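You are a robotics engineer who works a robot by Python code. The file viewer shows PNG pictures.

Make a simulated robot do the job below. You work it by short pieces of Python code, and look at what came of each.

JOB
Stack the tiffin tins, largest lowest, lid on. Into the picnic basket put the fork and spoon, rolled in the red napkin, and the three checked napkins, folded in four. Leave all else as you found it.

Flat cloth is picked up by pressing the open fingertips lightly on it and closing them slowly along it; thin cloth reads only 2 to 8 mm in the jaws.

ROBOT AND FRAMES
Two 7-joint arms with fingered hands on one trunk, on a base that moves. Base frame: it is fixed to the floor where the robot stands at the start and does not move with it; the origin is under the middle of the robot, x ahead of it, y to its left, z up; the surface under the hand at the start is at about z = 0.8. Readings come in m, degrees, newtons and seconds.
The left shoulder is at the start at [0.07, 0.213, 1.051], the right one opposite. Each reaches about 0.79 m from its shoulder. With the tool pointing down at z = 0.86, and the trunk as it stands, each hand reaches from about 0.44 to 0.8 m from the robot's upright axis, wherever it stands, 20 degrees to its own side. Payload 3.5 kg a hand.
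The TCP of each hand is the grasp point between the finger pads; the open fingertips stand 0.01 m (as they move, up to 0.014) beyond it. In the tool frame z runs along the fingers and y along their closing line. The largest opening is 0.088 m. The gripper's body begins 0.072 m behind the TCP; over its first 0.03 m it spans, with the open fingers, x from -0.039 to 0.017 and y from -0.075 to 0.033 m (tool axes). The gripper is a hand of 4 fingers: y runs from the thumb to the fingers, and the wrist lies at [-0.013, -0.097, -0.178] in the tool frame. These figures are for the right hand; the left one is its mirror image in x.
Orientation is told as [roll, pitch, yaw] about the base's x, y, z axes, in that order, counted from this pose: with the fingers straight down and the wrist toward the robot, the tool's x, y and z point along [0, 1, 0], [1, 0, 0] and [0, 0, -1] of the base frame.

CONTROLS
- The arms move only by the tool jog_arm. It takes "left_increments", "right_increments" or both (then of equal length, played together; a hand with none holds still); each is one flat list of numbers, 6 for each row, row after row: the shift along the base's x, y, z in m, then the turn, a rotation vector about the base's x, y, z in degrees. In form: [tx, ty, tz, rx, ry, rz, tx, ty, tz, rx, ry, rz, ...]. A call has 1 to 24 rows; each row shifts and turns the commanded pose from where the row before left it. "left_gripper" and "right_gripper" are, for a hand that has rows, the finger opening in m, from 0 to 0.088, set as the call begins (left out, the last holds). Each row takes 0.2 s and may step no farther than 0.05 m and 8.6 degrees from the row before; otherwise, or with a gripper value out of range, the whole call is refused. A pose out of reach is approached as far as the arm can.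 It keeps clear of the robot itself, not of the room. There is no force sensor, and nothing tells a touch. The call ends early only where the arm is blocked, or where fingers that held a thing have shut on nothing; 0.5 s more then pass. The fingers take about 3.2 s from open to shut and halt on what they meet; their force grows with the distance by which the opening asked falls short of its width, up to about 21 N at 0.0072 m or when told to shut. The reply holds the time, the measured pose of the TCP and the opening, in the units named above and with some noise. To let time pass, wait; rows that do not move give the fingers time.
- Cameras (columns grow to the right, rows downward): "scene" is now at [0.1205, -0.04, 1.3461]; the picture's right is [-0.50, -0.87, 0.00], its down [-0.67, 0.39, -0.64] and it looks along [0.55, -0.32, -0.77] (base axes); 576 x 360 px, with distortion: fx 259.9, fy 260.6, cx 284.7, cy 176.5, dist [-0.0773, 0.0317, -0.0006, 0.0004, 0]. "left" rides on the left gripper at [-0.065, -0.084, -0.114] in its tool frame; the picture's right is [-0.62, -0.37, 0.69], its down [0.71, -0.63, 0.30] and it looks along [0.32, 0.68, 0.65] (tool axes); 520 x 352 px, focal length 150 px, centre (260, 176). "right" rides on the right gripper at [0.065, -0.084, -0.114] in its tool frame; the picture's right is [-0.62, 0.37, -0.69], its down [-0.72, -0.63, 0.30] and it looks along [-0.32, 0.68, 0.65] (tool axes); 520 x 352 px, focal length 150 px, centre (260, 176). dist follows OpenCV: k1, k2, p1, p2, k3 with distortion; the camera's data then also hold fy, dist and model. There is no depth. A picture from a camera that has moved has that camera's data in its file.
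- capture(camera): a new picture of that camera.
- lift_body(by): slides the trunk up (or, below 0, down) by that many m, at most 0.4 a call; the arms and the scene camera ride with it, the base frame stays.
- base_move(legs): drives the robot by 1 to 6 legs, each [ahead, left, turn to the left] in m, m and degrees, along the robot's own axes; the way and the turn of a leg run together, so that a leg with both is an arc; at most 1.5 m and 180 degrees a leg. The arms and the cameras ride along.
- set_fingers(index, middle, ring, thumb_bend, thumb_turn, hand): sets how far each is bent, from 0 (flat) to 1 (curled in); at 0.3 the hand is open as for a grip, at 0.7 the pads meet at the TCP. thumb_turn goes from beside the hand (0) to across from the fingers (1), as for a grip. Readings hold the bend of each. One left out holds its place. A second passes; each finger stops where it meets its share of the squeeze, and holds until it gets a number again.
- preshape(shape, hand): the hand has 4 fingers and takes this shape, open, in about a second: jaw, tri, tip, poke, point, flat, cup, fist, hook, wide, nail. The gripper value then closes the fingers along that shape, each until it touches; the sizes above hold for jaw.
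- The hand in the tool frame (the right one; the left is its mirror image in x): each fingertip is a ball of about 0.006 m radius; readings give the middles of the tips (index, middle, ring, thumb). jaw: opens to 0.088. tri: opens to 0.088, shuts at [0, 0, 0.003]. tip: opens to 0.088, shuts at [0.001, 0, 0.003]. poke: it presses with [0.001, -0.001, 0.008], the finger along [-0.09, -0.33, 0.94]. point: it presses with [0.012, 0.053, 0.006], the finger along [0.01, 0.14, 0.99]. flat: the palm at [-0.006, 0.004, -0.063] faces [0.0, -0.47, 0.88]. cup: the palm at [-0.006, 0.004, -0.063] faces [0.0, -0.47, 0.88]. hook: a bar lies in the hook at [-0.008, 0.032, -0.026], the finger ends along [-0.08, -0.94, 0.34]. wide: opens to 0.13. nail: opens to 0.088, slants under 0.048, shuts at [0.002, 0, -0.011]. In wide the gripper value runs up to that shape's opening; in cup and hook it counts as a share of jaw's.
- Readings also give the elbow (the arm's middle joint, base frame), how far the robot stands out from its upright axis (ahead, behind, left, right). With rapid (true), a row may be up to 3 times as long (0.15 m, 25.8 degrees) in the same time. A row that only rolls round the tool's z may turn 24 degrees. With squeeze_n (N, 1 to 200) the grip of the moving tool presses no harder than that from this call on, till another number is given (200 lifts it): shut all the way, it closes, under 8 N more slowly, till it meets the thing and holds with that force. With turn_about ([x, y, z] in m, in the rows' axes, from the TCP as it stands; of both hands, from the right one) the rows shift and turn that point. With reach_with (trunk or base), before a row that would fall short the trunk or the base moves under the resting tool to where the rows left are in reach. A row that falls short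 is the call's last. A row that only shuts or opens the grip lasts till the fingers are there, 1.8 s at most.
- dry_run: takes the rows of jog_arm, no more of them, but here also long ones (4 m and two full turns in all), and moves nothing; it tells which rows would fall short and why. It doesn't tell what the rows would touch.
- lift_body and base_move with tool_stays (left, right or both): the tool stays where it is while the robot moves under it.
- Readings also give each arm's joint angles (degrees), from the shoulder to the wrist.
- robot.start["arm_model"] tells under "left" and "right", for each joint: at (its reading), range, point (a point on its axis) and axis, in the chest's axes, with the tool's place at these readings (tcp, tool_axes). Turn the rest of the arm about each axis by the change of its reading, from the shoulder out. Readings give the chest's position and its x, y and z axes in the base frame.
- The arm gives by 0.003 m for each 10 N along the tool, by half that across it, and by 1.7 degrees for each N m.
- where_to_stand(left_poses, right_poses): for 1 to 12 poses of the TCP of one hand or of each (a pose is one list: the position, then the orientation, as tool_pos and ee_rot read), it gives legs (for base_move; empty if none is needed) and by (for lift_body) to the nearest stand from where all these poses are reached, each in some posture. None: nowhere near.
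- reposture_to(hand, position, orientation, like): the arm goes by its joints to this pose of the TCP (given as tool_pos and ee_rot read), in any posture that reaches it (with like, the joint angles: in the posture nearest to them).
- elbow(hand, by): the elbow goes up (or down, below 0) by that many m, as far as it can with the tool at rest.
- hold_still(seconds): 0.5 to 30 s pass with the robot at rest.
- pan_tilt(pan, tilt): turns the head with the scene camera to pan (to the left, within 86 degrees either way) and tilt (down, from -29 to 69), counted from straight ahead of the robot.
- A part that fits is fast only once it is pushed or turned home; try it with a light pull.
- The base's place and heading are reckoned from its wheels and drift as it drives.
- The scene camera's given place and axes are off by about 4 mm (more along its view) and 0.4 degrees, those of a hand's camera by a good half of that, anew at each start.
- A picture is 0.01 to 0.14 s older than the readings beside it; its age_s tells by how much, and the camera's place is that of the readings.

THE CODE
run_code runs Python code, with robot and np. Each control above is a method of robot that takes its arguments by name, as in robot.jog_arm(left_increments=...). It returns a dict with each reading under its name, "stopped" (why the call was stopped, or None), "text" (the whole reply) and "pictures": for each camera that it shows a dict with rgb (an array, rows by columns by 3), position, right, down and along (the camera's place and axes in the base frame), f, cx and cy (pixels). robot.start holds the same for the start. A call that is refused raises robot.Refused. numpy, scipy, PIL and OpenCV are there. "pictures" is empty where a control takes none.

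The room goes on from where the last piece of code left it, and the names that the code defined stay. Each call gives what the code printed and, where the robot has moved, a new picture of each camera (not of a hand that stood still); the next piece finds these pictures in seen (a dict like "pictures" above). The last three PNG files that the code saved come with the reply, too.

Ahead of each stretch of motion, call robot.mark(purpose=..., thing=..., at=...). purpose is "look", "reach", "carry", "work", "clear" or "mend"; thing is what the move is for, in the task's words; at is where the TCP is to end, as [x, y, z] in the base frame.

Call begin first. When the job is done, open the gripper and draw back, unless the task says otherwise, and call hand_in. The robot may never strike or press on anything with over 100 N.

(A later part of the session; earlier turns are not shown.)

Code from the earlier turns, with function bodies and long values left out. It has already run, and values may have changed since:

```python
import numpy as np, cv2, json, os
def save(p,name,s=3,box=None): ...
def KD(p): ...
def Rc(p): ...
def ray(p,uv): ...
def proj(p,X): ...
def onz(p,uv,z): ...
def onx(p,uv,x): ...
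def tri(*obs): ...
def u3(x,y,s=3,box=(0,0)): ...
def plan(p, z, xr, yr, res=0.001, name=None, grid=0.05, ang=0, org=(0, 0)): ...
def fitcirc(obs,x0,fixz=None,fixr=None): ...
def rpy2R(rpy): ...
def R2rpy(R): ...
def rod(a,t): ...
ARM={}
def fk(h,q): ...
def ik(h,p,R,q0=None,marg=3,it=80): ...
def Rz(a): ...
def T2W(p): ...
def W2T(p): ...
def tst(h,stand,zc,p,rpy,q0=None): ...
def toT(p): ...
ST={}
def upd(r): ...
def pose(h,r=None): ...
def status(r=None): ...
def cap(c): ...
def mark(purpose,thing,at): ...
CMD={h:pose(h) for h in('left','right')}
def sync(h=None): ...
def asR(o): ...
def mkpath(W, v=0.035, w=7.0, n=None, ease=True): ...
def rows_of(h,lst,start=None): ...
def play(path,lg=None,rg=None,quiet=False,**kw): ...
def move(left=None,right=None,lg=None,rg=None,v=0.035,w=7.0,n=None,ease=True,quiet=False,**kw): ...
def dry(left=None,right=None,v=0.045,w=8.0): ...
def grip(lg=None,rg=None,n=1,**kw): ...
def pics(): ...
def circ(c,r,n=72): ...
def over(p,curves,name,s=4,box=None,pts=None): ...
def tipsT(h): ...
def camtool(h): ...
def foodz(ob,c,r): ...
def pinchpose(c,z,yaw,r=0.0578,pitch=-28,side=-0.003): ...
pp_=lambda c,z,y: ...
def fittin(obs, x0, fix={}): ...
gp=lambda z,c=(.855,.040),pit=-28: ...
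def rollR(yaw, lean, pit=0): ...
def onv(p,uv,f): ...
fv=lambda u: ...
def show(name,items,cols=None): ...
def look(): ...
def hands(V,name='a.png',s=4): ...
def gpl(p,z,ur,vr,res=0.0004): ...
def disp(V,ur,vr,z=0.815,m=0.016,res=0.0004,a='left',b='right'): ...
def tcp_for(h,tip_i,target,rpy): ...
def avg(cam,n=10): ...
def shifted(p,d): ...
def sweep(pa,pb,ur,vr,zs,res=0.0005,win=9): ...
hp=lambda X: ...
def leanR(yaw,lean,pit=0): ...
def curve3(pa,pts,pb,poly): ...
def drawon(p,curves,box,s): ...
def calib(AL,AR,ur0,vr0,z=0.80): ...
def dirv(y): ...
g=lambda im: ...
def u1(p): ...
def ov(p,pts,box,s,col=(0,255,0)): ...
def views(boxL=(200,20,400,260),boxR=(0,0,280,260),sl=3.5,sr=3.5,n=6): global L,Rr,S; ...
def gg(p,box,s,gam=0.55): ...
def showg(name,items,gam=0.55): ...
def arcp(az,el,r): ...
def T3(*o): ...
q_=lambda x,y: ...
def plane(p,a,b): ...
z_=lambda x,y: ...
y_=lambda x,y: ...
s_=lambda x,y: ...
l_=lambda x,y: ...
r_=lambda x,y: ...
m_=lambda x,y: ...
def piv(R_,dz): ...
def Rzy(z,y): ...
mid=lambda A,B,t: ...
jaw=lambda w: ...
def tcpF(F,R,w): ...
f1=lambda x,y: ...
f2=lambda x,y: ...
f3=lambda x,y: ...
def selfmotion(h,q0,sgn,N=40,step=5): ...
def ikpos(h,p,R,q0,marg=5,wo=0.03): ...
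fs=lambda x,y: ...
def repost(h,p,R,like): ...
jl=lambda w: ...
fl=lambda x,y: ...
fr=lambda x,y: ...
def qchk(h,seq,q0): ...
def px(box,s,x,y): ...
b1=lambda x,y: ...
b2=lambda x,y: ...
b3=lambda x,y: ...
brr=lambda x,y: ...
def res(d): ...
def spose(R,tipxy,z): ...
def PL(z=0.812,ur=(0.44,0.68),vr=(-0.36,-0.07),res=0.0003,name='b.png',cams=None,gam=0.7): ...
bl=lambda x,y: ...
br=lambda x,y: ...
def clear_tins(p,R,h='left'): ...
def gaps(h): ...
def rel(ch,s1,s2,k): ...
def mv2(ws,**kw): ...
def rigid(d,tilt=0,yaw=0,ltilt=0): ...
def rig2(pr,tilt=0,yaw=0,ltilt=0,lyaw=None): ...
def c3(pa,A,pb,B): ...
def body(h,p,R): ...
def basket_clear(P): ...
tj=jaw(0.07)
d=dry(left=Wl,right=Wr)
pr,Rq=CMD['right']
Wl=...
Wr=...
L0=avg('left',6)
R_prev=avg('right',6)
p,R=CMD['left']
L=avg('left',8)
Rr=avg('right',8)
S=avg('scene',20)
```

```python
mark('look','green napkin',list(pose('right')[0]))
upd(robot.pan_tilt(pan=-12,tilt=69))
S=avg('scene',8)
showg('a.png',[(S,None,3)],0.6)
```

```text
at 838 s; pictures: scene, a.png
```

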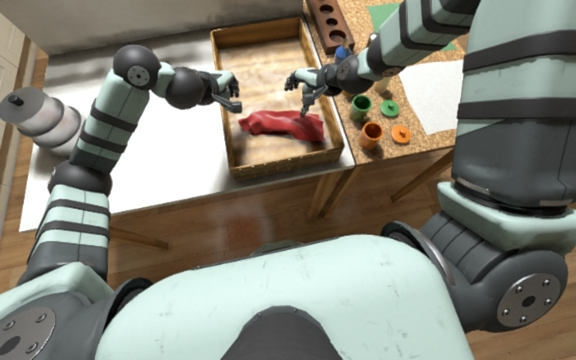

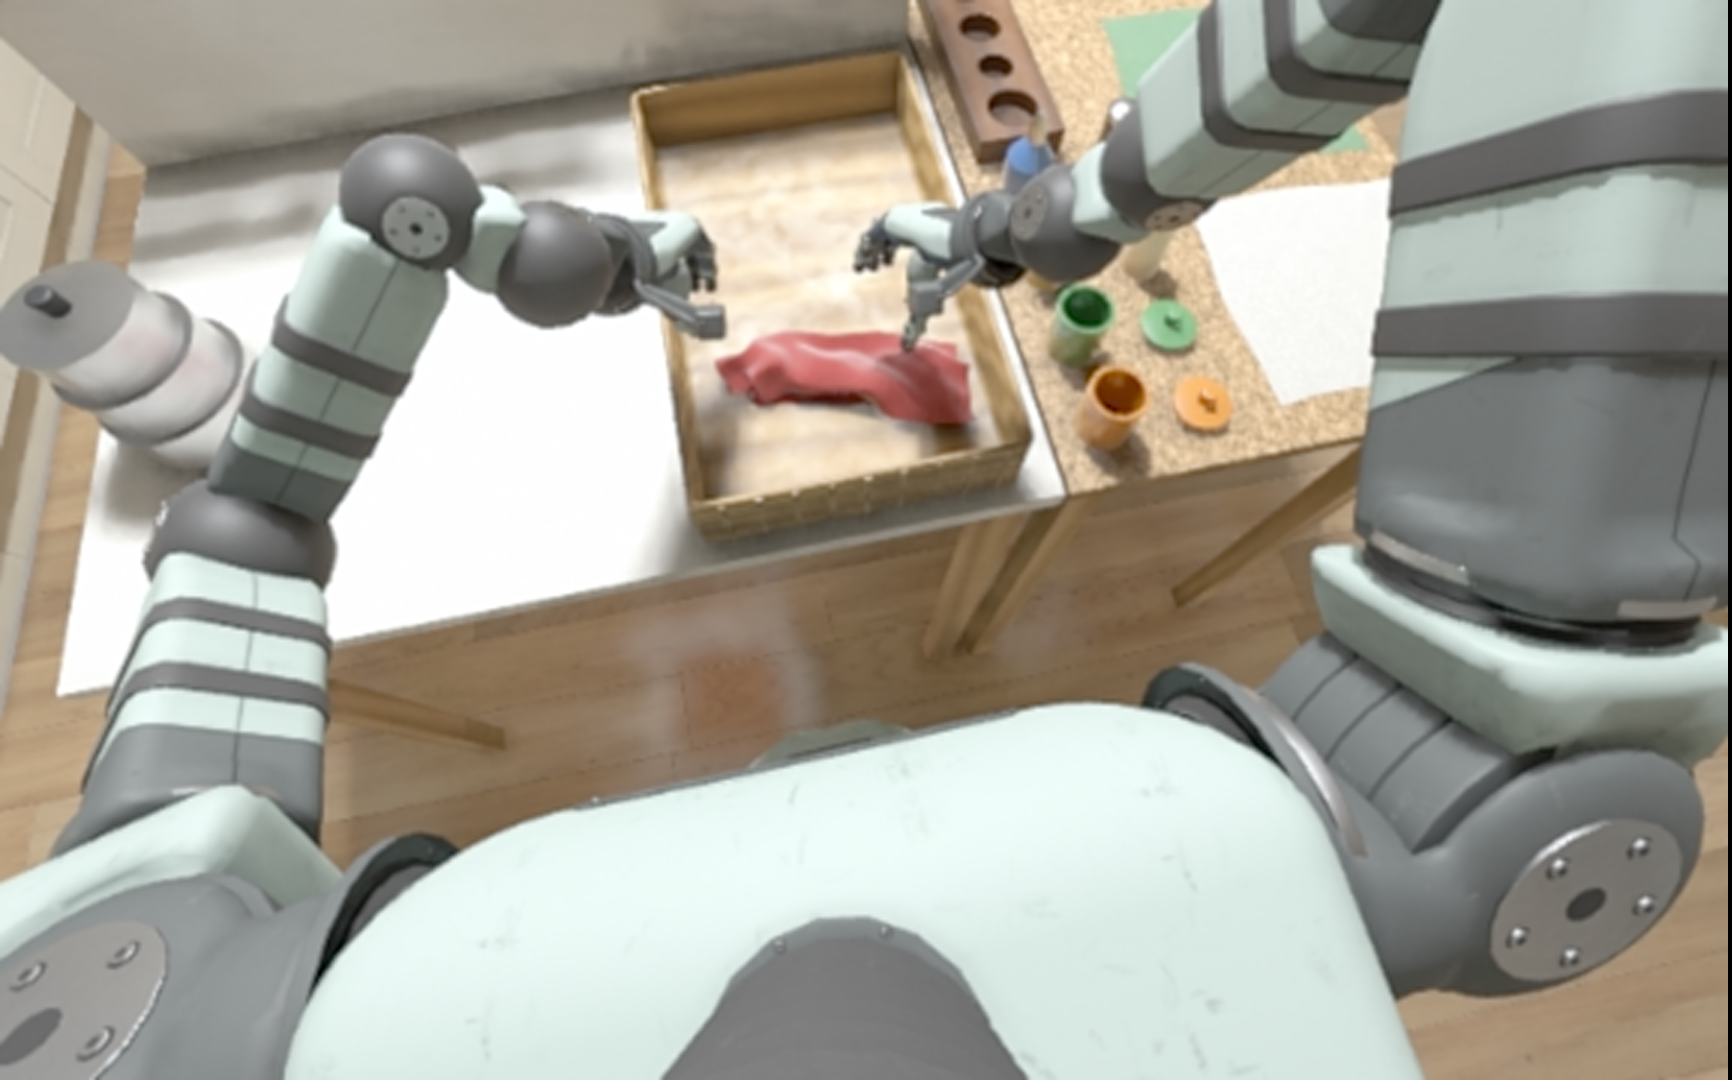

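```python
print('cam',S['position'])
for nm,uv in[('foot L',(505,742)),('foot R1',(935,655)),('foot R2',(968,650))]:
    print(nm,onz(S,(uv[0]/3,uv[1]/3),0.0).round(3))
for uv in[(785,738),(875,720),(750,766),(910,730)]:
    print('nose',[onz(S,(uv[0]/3,uv[1]/3),z).round(3) for z in(0.15,0.25,0.35)])
print('chest',[onz(S,(800/3,760/3),z).round(3) for z in(1.0,1.1,1.2,1.25)])
print(ARM['left']['rg'],ARM['left']['at'])
def best_ik(h,p,R,base,seeds=None):
    b=np.array(base);out=[]
    for q0 in seeds or [[105,25,45,95,20,10,-20],[110,20,30,60,0,0,0],[90,20,60,50,10,30,-30]]:
        q0=np.array(q0,float)
        q,e,pts=ik(h,np.array(p)-b,R,q0);out.append((e,q,pts[3]+b))
    out.sort(key=lambda x:round(x[0],3));return out[0]
for bu in(0.177,0.20):
  for zc in (1.17,1.25):
    for pit in(-10,-20,-30):
        a=best_ik('left',[0.947,-0.512,1.135],leanR(0,12,pit),[bu,-0.50,zc]);b=best_ik('right',[0.947,-0.69,1.135],leanR(0,-12,pit),[bu,-0.50,zc])
        print(bu,zc,pit,round(a[0],3),a[1].round(),round(b[0],3),b[1].round())
```

```text
cam [ 0.163  -0.5232  1.4436]
foot L [0.435 0.071 0.   ]
foot R1 [ 0.428 -0.737  0.   ]
foot R2 [ 0.424 -0.8    0.   ]
nose [array([ 0.32 , -0.443,  0.15 ]), array([ 0.308, -0.449,  0.25 ]), array([ 0.296, -0.456,  0.35 ])]
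nose [array([ 0.317, -0.592,  0.15 ]), array([ 0.306, -0.587,  0.25 ]), array([ 0.294, -0.582,  0.35 ])]
nose [array([ 0.288, -0.38 ,  0.15 ]), array([ 0.279, -0.391,  0.25 ]), array([ 0.269, -0.402,  0.35 ])]
nose [array([ 0.29 , -0.644,  0.15 ]), array([ 0.28 , -0.635,  0.25 ]), array([ 0.27 , -0.626,  0.35 ])]
chest [array([ 0.203, -0.502,  1.   ]), array([ 0.194, -0.507,  1.1  ]), array([ 0.185, -0.511,  1.2  ]), array([ 0.181, -0.514,  1.25 ])]
[[ -66.  170.]
 [ -23.  147.]
 [-147.  147.]
 [   2.  144.]
 [ -84.   84.]
 [-115.  115.]
 [-172.  172.]] [154.49  -0.46  35.2  108.18  31.71 -12.6   11.05]
0.177 1.17 -10 0.02 [112. -17.  -0.  21.  -0. -41.  25.] 0.0 [108.   3.  26.  13.  19. -46. -21.]
0.177 1.17 -20 0.0 [106. -19.  13.  13.  19. -33.   5.] 0.0 [118.  16.  44.  46.  26. -13. -31.]
0.177 1.17 -30 0.0 [112.  -9.  49.  37.  34.   4. -20.] 0.0 [119.  22.  46.  61.  20.   5. -30.]
0.177 1.25 -10 0.012 [ 97. -18.  -5.   6.   0. -41.  25.] 0.0 [107.  10.  40.  30.  25. -27. -31.]
0.177 1.25 -20 0.0 [101. -16.  42.  18.  32. -12. -21.] 0.0 [111.  19.  44.  52.  20.  -4. -31.]
0.177 1.25 -30 0.0 [105.  -7.  49.  42.  29.  13. -19.] 0.0 [112.  23.  44.  63.  14.  13. -31.]
0.2 1.17 -10 0.002 [108. -18.  -1.  11.   0. -48.  25.] 0.0 [119.  12.  41.  39.  31. -28. -31.]
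0.2 1.17 -20 0.0 [115. -10.  48.  34.  38. -10. -20.] 0.0 [122.  21.  45.  59.  27.  -7. -30.]
0.2 1.17 -30 0.0 [117.  -5.  52.  51.  36.  11. -16.] 0.0 [123.  26.  45.  70.  22.  10. -29.]
0.2 1.25 -10 0.0 [102. -18.  30.  14.  30. -31. -12.] 0.0 [113.  17.  42.  48.  26. -17. -31.]
0.2 1.25 -20 0.0 [109.  -7.  49.  43.  34.   2. -18.] 0.0 [115.  23.  44.  63.  21.   1. -30.]
0.2 1.25 -30 0.0 [110.  -4.  50.  55.  31.  20. -16.] 0.0 [115.  27.  44.  73.  14.  18. -31.]
at 838 s; pictures: none, as the robot has not moved
```

```python
for sg in(1,-1):
    o=selfmotion('left',ST['left_joint angles'],sg,N=30,step=6)
    print([ (list(q.round().astype(int)),round(e[2]+1.17,2)) for q,e in o[::6]])
Wl=[(np.array([0.62,-0.495,1.02]),leanR(-12,10,-12)),(np.array([0.735,-0.512,1.20]),leanR(0,12,-22))]
Wr=[(np.array([0.62,-0.68,1.02]),leanR(6,-14,-12)),(np.array([0.735,-0.705,1.20]),leanR(0,-12,-22))]
d=dry(left=Wl,right=Wr)
qchk('left',Wl,ST['left_joint angles'])
```

```text
[([np.int64(60), np.int64(23), np.int64(129), np.int64(102), np.int64(81), np.int64(46), np.int64(-58)], np.float64(1.05)), ([np.int64(77), np.int64(30), np.int64(105), np.int64(104), np.int64(67), np.int64(35), np.int64(-49)], np.float64(1.12)), ([np.int64(94), np.int64(30), np.int64(80), np.int64(106), np.int64(52), np.int64(27), np.int64(-40)], np.float64(1.19)), ([np.int64(111), np.int64(23), np.int64(57), np.int64(108), np.int64(36), np.int64(21), np.int64(-30)], np.float64(1.26)), ([np.int64(125), np.int64(10), np.int64(35), np.int64(109), np.int64(18), np.int64(17), np.int64(-18)], np.float64(1.32))]
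[([np.int64(56), np.int64(20), np.int64(137), np.int64(101), np.int64(86), np.int64(50), np.int64(-61)], np.float64(1.03)), ([np.int64(46), np.int64(6), np.int64(159), np.int64(97), np.int64(103), np.int64(63), np.int64(-67)], np.float64(0.99)), ([np.int64(44), np.int64(-8), np.int64(176), np.int64(91), np.int64(125), np.int64(77), np.int64(-63)], np.float64(0.98)), ([np.int64(48), np.int64(-15), np.int64(182), np.int64(85), np.int64(150), np.int64(84), np.int64(-43)], np.float64(1.0)), ([np.int64(50), np.int64(-18), np.int64(180), np.int64(81), np.int64(173), np.int64(87), np.int64(-16)], np.float64(1.01))]
every row is in reach
left fingertips at the last pose, as now bent (base frame): [[0.651, -0.643, 1.206], [0.653, -0.629, 1.203], [0.655, -0.615, 1.203], [0.613, -0.634, 1.191]]
right fingertips at the last pose, as now bent (base frame): [[0.637, -0.829, 1.213], [0.634, -0.842, 1.209], [0.631, -0.856, 1.21], [0.563, -0.814, 1.182]]
[ 76.  22. 125.  98.  81.  45. -43.] 0.0001 [ 0.4  -0.21  1.12]
[102.   6. 120.  55.  69.  44. -54.] 0.0003 [ 0.41 -0.3   1.25]
at 838 s; pictures: scene
```

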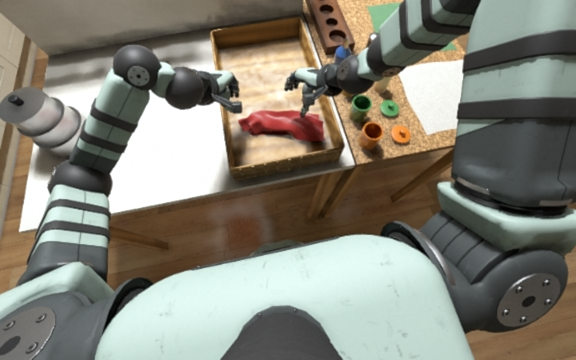

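```python
mark('reach','green napkin',[0.947,-0.51,1.135])
upd(robot.elbow(hand='left',by=0.19));sync();status()
Wl=[(np.array([0.62,-0.495,1.02]),leanR(-12,10,-12)),(np.array([0.728,-0.520,1.195]),leanR(0,12,-22))]
Wr=[(np.array([0.62,-0.68,1.02]),leanR(6,-14,-12)),(np.array([0.735,-0.702,1.195]),leanR(0,-12,-22))]
move(left=Wl,right=Wr,lg=0.05,rg=0.05,v=0.04,squeeze_n=10)
upd(robot.pan_tilt(pan=-5,tilt=35))
status()
```

```text
t 839.9 stopped None base [ 0.0529 -0.5142] -0.2 zc 1.1693
  left [ 0.5744 -0.4872  0.9205] [ -5.8  -3.1 -21.8] w 0.029 jaw q [104.4, 26.6, 66.6, 107.3, 43.3, 23.7, -34.7] elb [ 0.39 -0.19  1.23]
  right [ 0.5543 -0.6357  0.9151] [18.1 -2.8 13. ] w 0.0714 jaw q [132.1, 10.7, 2.1, 117.4, -20.5, 17.9, -17.4] elb [ 0.36 -0.78  1.34]
left rows 10 at [ 0.7283 -0.5196  1.1946] [-13.  -21.3   4.9] w 0.0476 err [ 0.3  0.4 -0.4] 0.2 t 842.9
right rows 10 at [ 0.736  -0.702   1.1951] [ 13.  -21.5  -4.7] w 0.0514 err [1.  0.  0.1] 0.2 t 842.9
t 844.3 stopped None base [ 0.0529 -0.5142] -0.2 zc 1.1689
  left [ 0.7282 -0.5196  1.1948] [-13.  -21.3   4.9] w 0.0476 jaw q [123.6, 6.4, 76.3, 64.9, 58.7, 13.3, -23.0] elb [ 0.37 -0.29  1.33]
  right [ 0.736  -0.702   1.1951] [ 13.  -21.5  -4.7] w 0.0514 jaw q [150.2, 5.3, 2.2, 83.7, -4.1, -7.4, 5.5] elb [ 0.29 -0.75  1.41]
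at 844 s; pictures: scene, right, left
```

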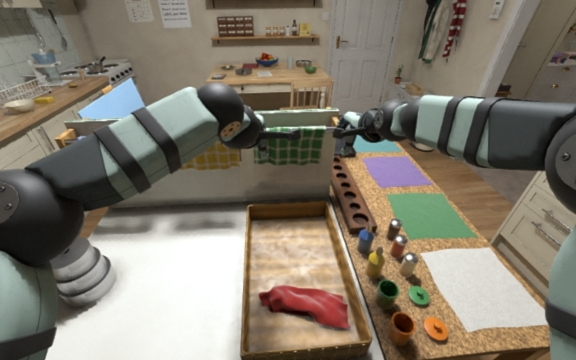

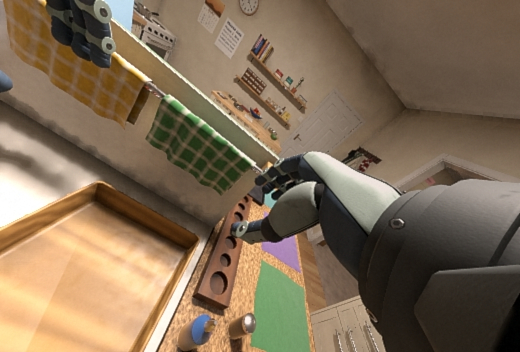

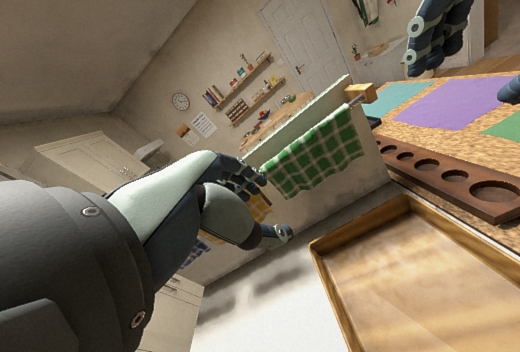

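```python
r=robot.base_move(legs=[[0.145,0.01,0]]);upd(r);sync();status();print(r['stopped'])
b=W2T(list(ST['robot x, y, heading'][:2])+[0]);BASE=np.array([b[0],b[1],ST['chest position'][2]])
L=avg('left',8); Rr=avg('right',8);S=avg('scene',8)
showg('c.png',[(L,None,1.8),(Rr,None,1.8)],0.6)
showg('a.png',[(S,None,2.8)],0.8)
```

```text
t 846.5 stopped None base [ 0.2001 -0.5011] -0.4 zc 1.1687
  left [ 0.8729 -0.5109  1.1947] [-13.  -21.3   4.8] w 0.0476 jaw q [123.6, 6.4, 76.3, 65.0, 58.7, 13.3, -22.9] elb [ 0.52 -0.28  1.33]
  right [ 0.8807 -0.6931  1.1948] [ 13.  -21.4  -4.8] w 0.0514 jaw q [150.3, 5.3, 2.2, 83.8, -4.1, -7.3, 5.5] elb [ 0.44 -0.74  1.41]
None
at 846 s; pictures: scene, right, left, c.png, a.png
```

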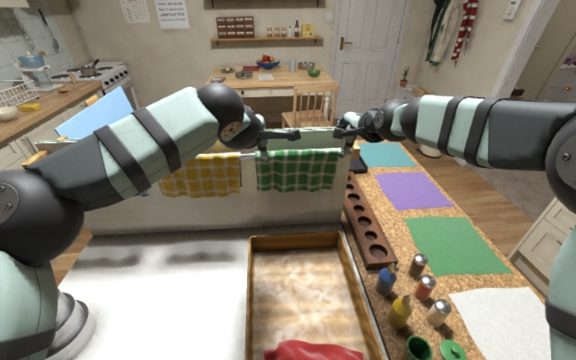

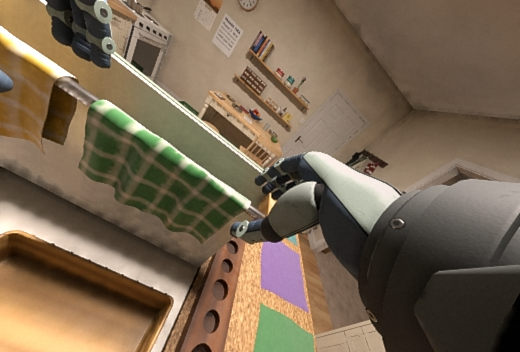

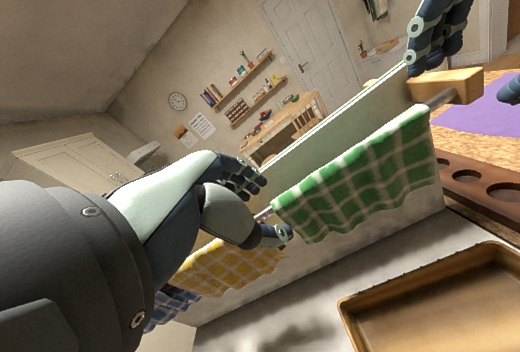

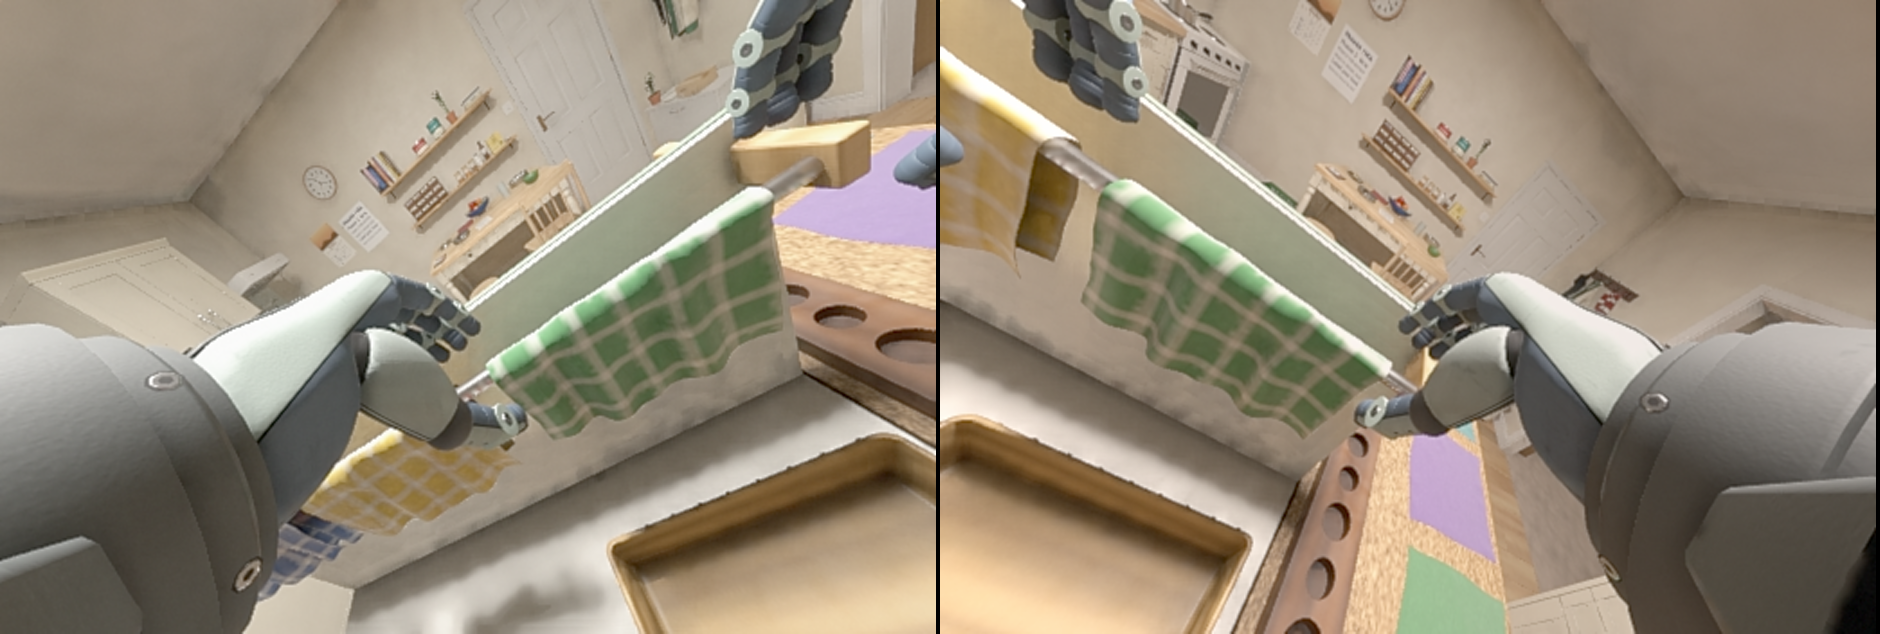

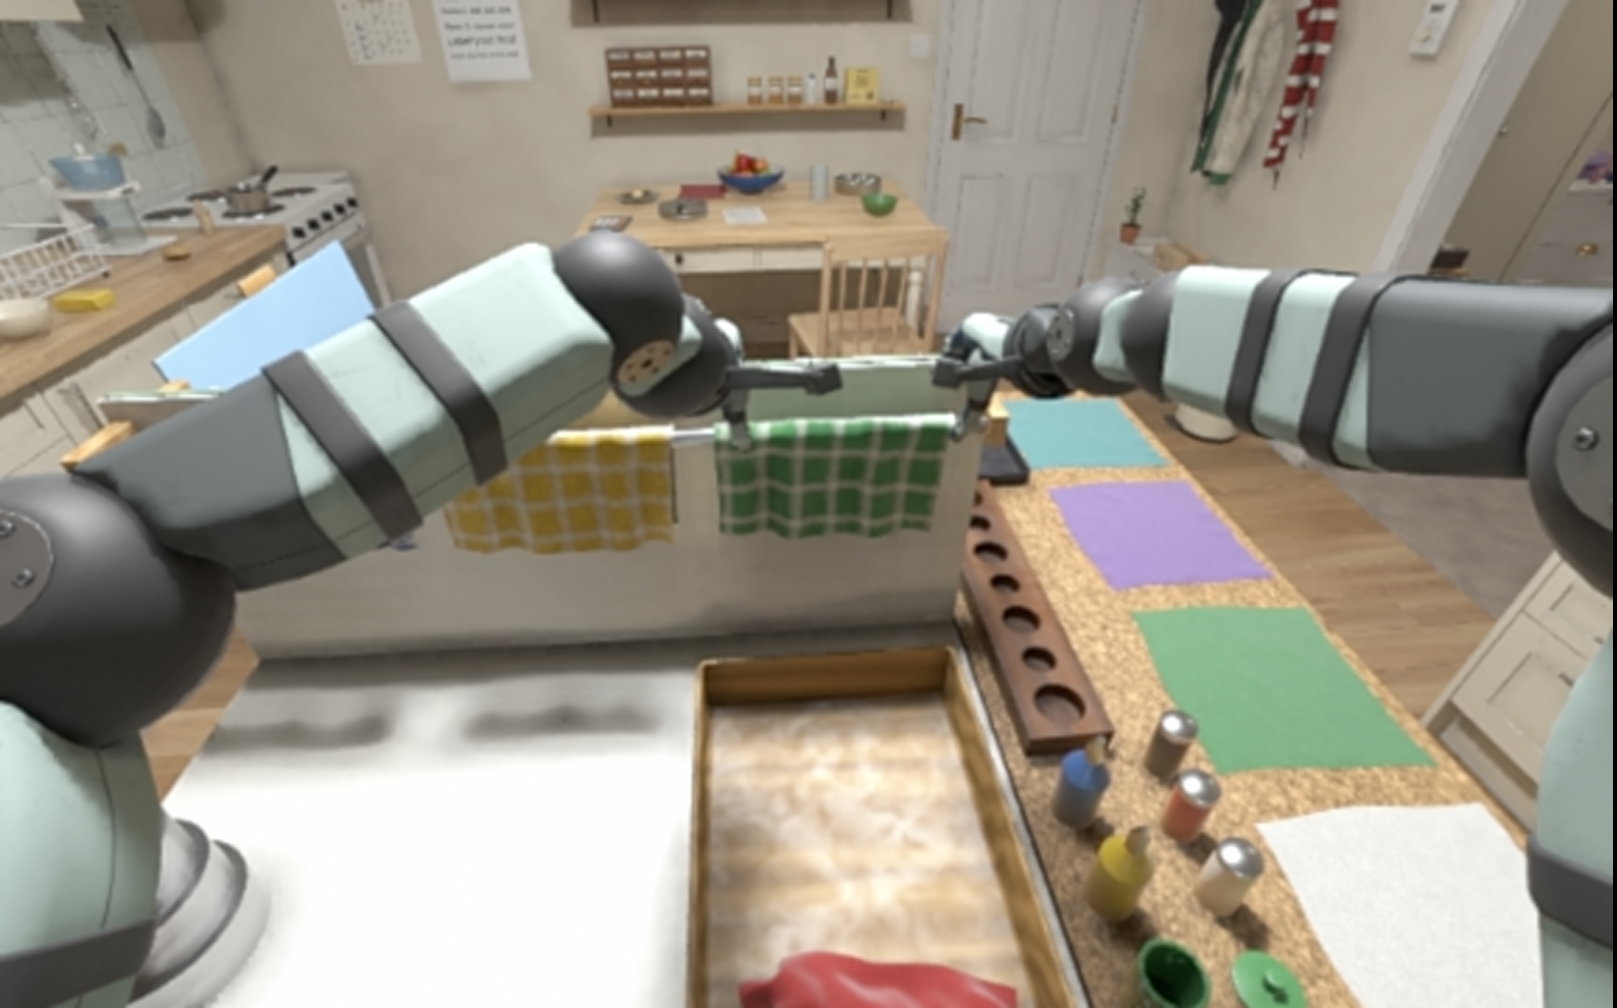

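```python
L=avg('left',16); Rr=avg('right',16)
showg('a.png',[(L,(240,60,490,260),7.5)],0.55)
showg('c.png',[(Rr,(30,60,280,260),7.5)],0.55)
```

```text
at 846 s; pictures: a.png, c.png
```

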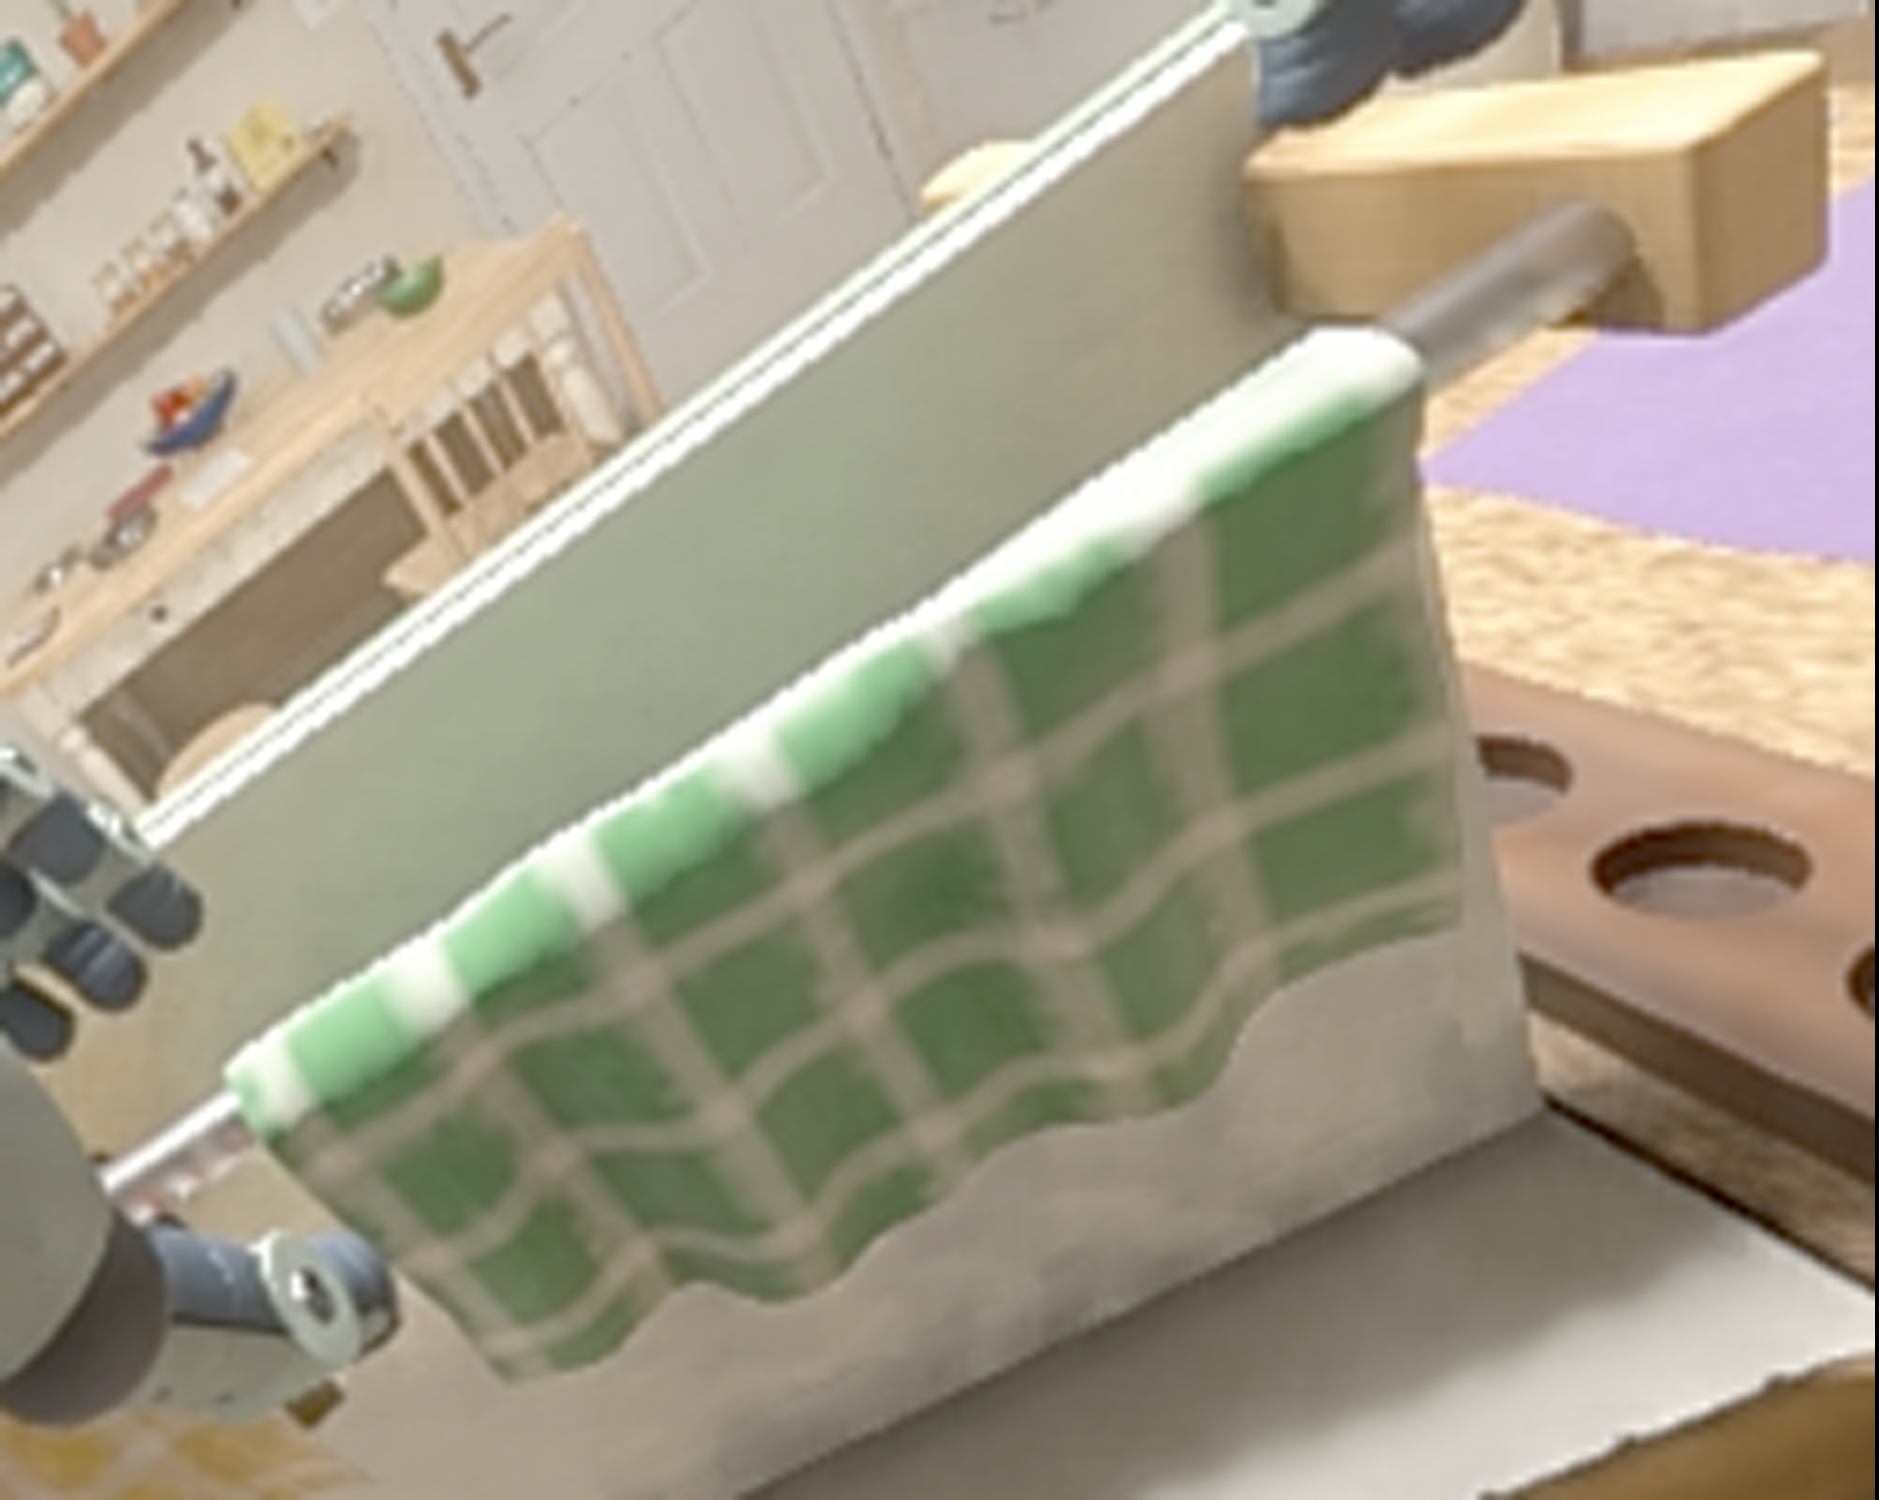

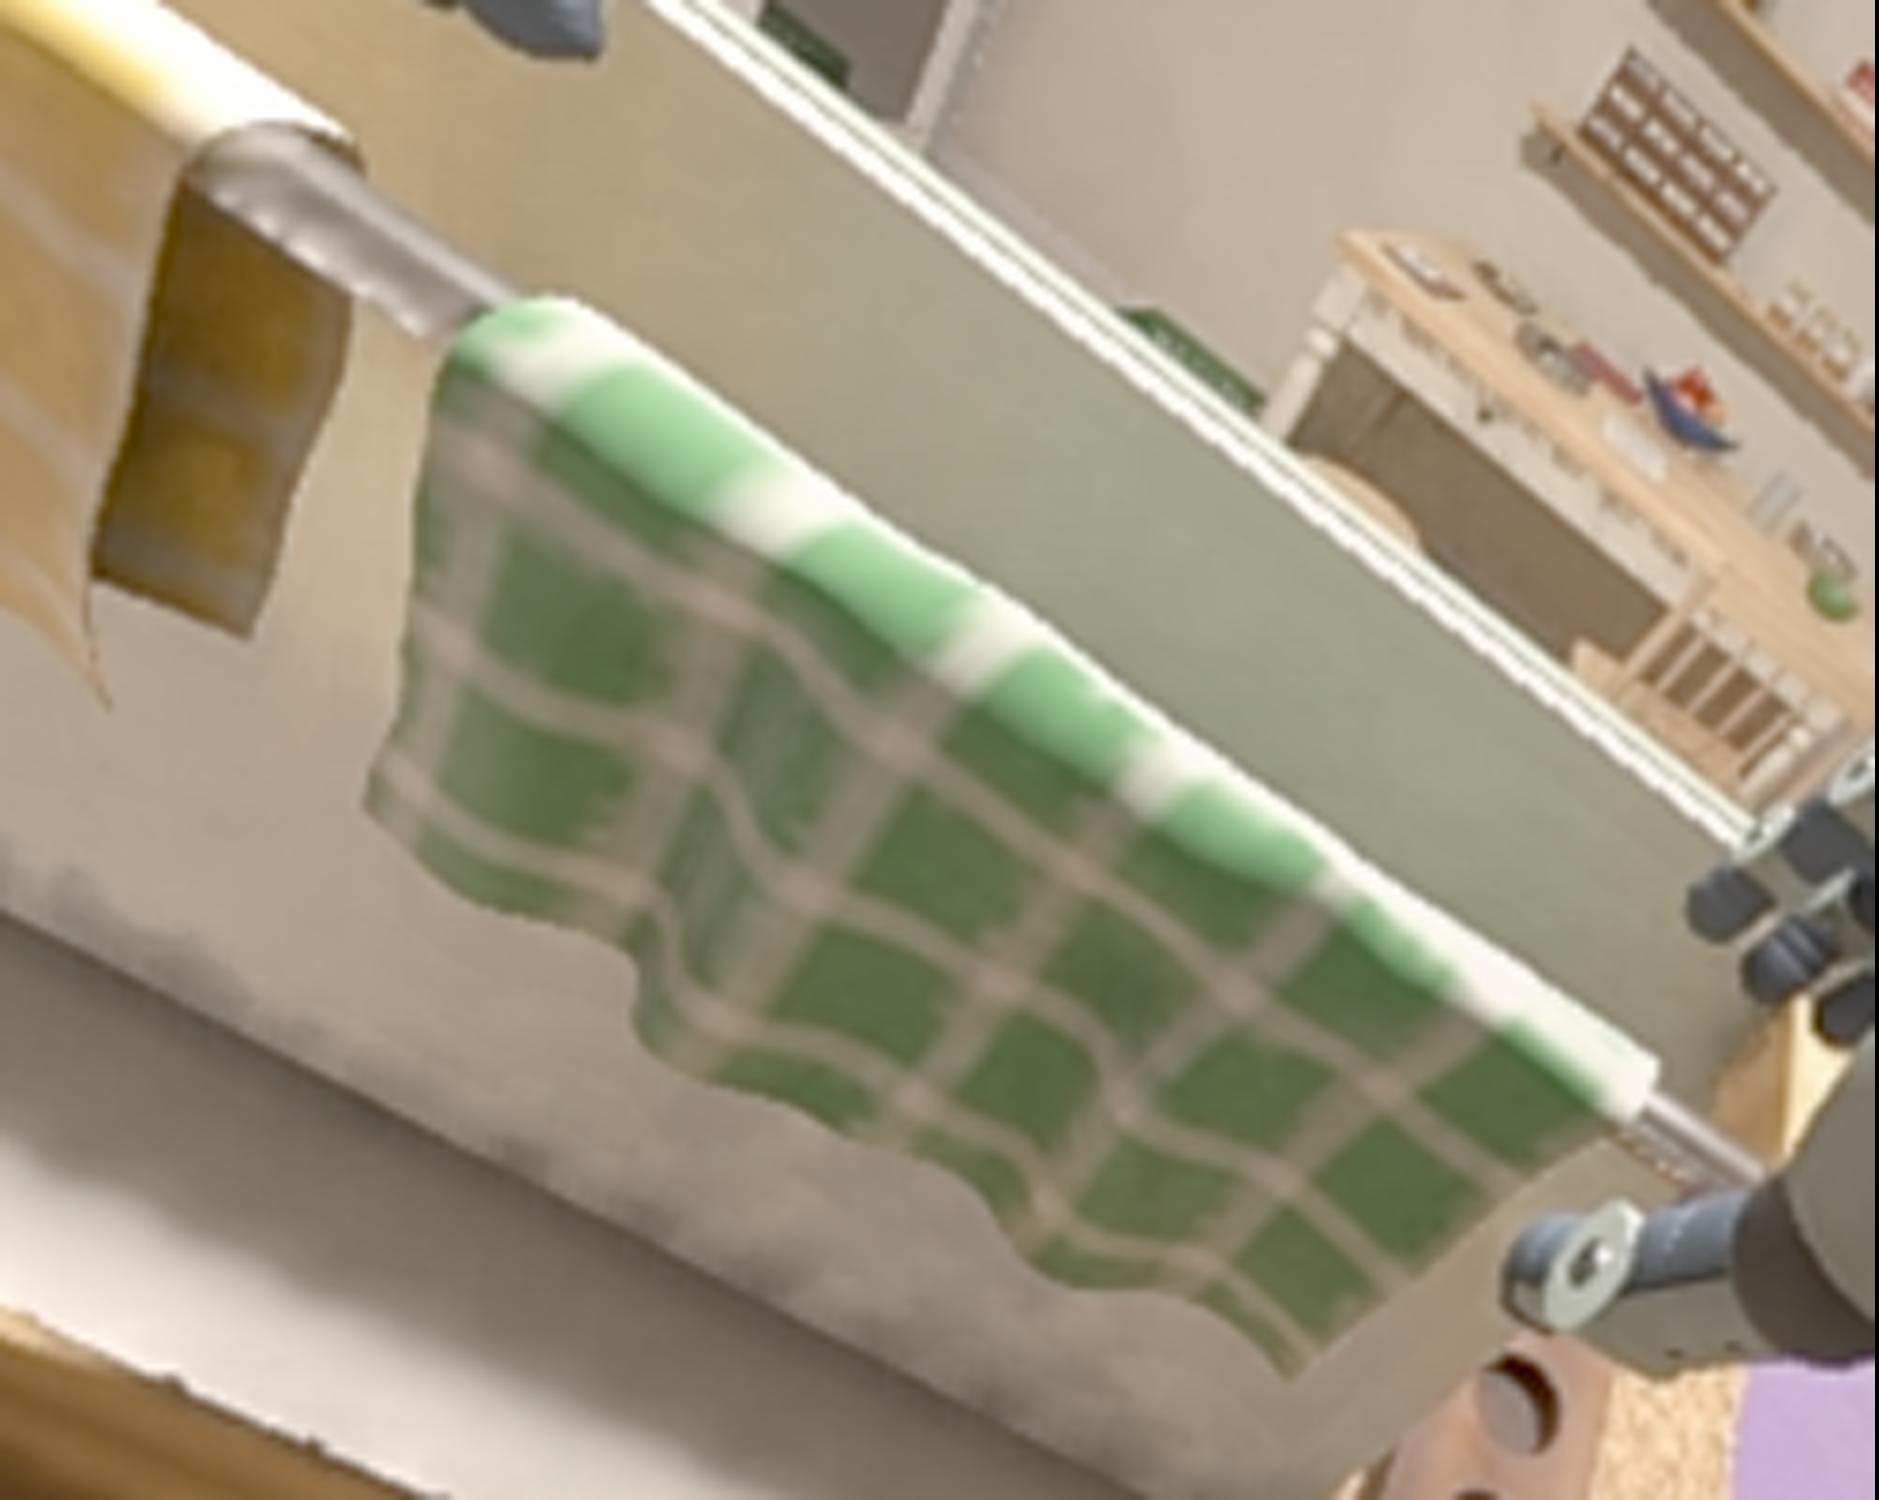

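```python
l=lambda x,y:(240+x/7.5-0.5,60+y/7.5-0.5);rr=lambda x,y:(30+x/7.5-0.5,60+y/7.5-0.5)
print(L['position'],Rr['position'])
prs=[((335,1160),(482,465)),((478,1057),(728,605)),((632,985),(893,745)),((805,885),(1078,865)),((1005,780),(1238,990)),((1182,672),(1385,1088)),
((435,1258),(452,650)),((555,1160),(680,745)),((727,1118),(803,888)),((865,1002),(1000,975)),((1055,945),(1125,1105)),((1222,832),(1290,1180)),
((508,1384),(365,803)),((1455,925),(1293,1380))]
for a,b in prs:
    P,e=tri((L,l(*a)),(Rr,rr(*b)));print(P.round(4),e[0])
# rail edges as seen: angles in the u-z plane
def ang(p,uv):
    d=ray(p,uv);d=np.ravel(d[1] if isinstance(d,tuple) else d);return np.degrees(np.arctan2(d[2],d[0])),d
for nm,p,pts in[('L rail R end',L,[l(1390,332),l(1585,203),l(1430,390),l(1620,268)]),('L rail L end',L,[l(105,1165),l(228,1093),l(150,1222),l(250,1160)]),('R rail L end',Rr,[rr(365,180),rr(500,285),rr(200,195),rr(425,340)]),('R rail R end',Rr,[rr(1665,1100),rr(1760,1170),rr(1615,1145),rr(1700,1200)]),('L top',L,[l(240,1058),l(750,722),l(1320,330)]),('R top',Rr,[rr(560,297),rr(1000,590),rr(1650,1057)])]:
    print(nm,[round(ang(p,q)[0],2) for q in pts])
for nm,p,h in[('R tips in L',L,'right'),('L tips in R',Rr,'left')]:
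    print(nm,[np.ravel(proj(p,t)).round(1) for t in tipsT(h)])
showg('a.png',[(L,(390,0,520,120),7),(Rr,(0,0,130,120),7)],0.55)
```

```text
[ 0.7529 -0.5591  1.2807] [ 0.7596 -0.6451  1.2823]
[ 0.9325 -0.495   1.1201] 0.0029
[ 0.9359 -0.532   1.1201] 0.0036
[ 0.9339 -0.565   1.1158] 0.0036
[ 0.9331 -0.6016  1.1154] 0.0046
[ 0.9298 -0.6384  1.114 ] 0.0047
[ 0.9345 -0.6733  1.1087] 0.0049
[ 0.935  -0.4942  1.0774] 0.0032
[ 0.9393 -0.5295  1.0809] 0.0044
[ 0.9267 -0.5643  1.0798] 0.0046
[ 0.9329 -0.5997  1.0805] 0.0046
[ 0.9297 -0.634   1.0707] 0.0048
[ 0.936  -0.6713  1.068 ] 0.0059
[ 0.9363 -0.4837  1.0261] 0.0041
[ 0.9361 -0.7054  1.0081] 0.0057
L rail R end [np.float64(-38.01), np.float64(-38.12), np.float64(-40.7), np.float64(-40.82)]
L rail L end [np.float64(-36.22), np.float64(-36.77), np.float64(-40.01), np.float64(-40.21)]
R rail L end [np.float64(-36.04), np.float64(-36.38), np.float64(-39.94), np.float64(-39.74)]
R rail R end [np.float64(-36.56), np.float64(-36.73), np.float64(-39.87), np.float64(-39.78)]
L top [np.float64(-35.65), np.float64(-36.34), np.float64(-36.4)]
R top [np.float64(-35.42), np.float64(-34.85), np.float64(-35.19)]
R tips in L [array([408. ,  64.7]), array([423.,  59.]), array([441.6,  42.8]), array([499.5,  84.8])]
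L tips in R [array([93.8, 63.8]), array([77.7, 54.8]), array([56.4, 40.6]), array([-18.9,  83.1])]
at 846 s; pictures: a.png
```

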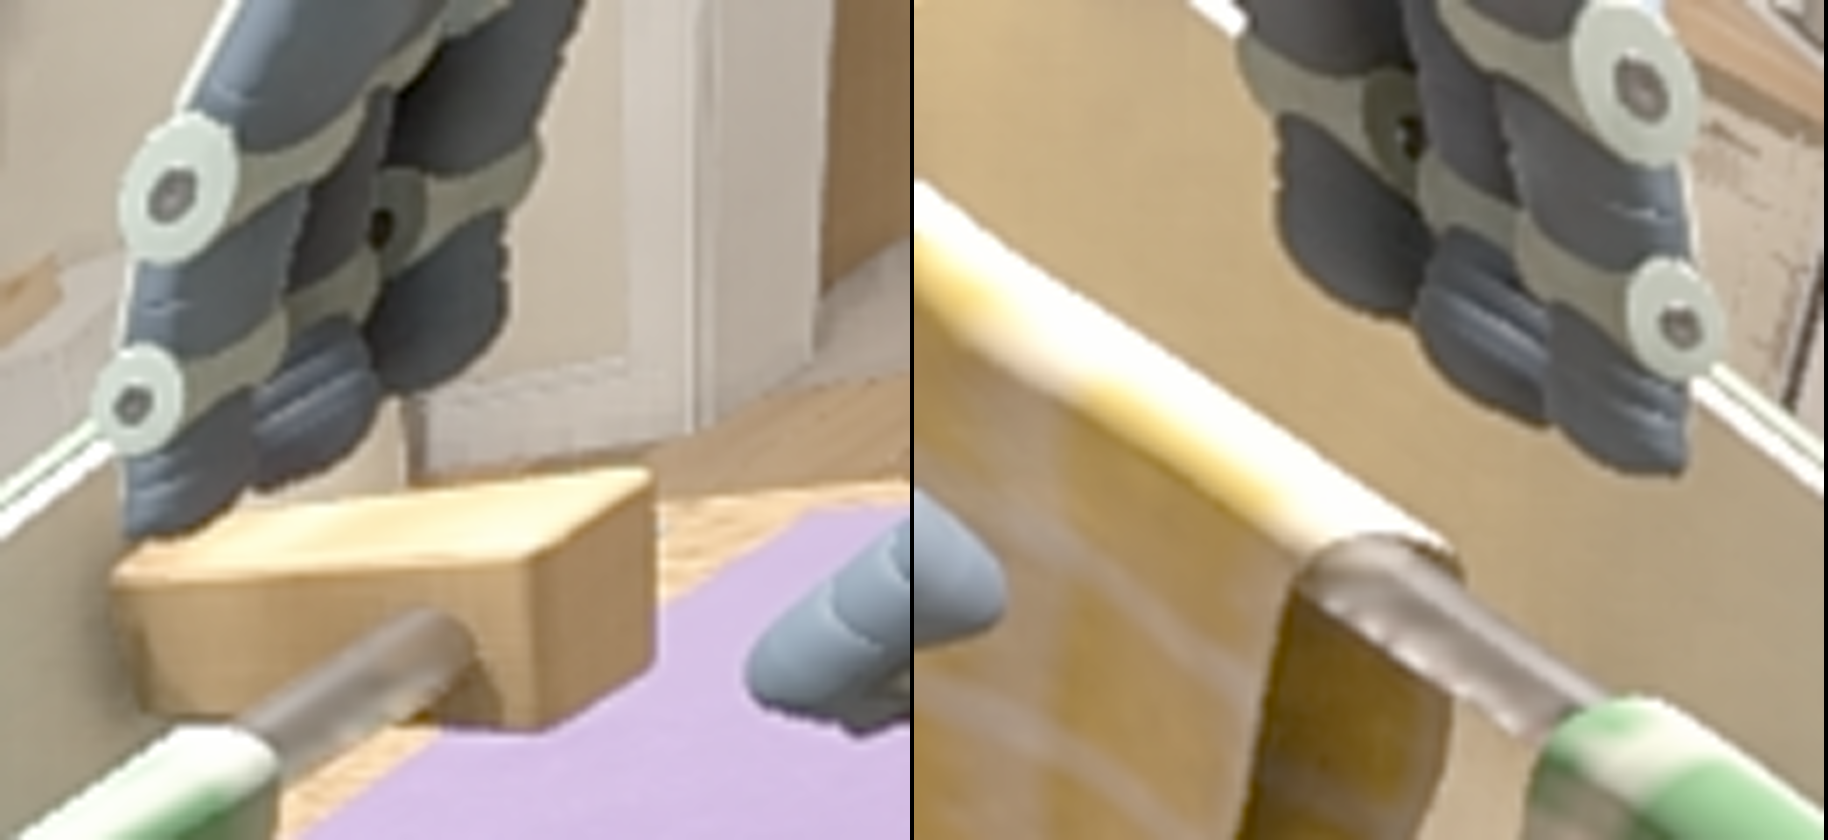

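```python
status()
showg('a.png',[(L,None,1.8),(Rr,None,1.8)],0.8)
showg('b.png',[(S,None,2.5)],0.8)
```

```text
t 846.5 stopped None base [ 0.2001 -0.5011] -0.4 zc 1.1687
  left [ 0.8729 -0.5109  1.1947] [-13.  -21.3   4.8] w 0.0476 jaw q [123.6, 6.4, 76.3, 65.0, 58.7, 13.3, -22.9] elb [ 0.52 -0.28  1.33]
  right [ 0.8807 -0.6931  1.1948] [ 13.  -21.4  -4.8] w 0.0514 jaw q [150.3, 5.3, 2.2, 83.8, -4.1, -7.3, 5.5] elb [ 0.44 -0.74  1.41]
at 846 s; pictures: a.png, b.png
```

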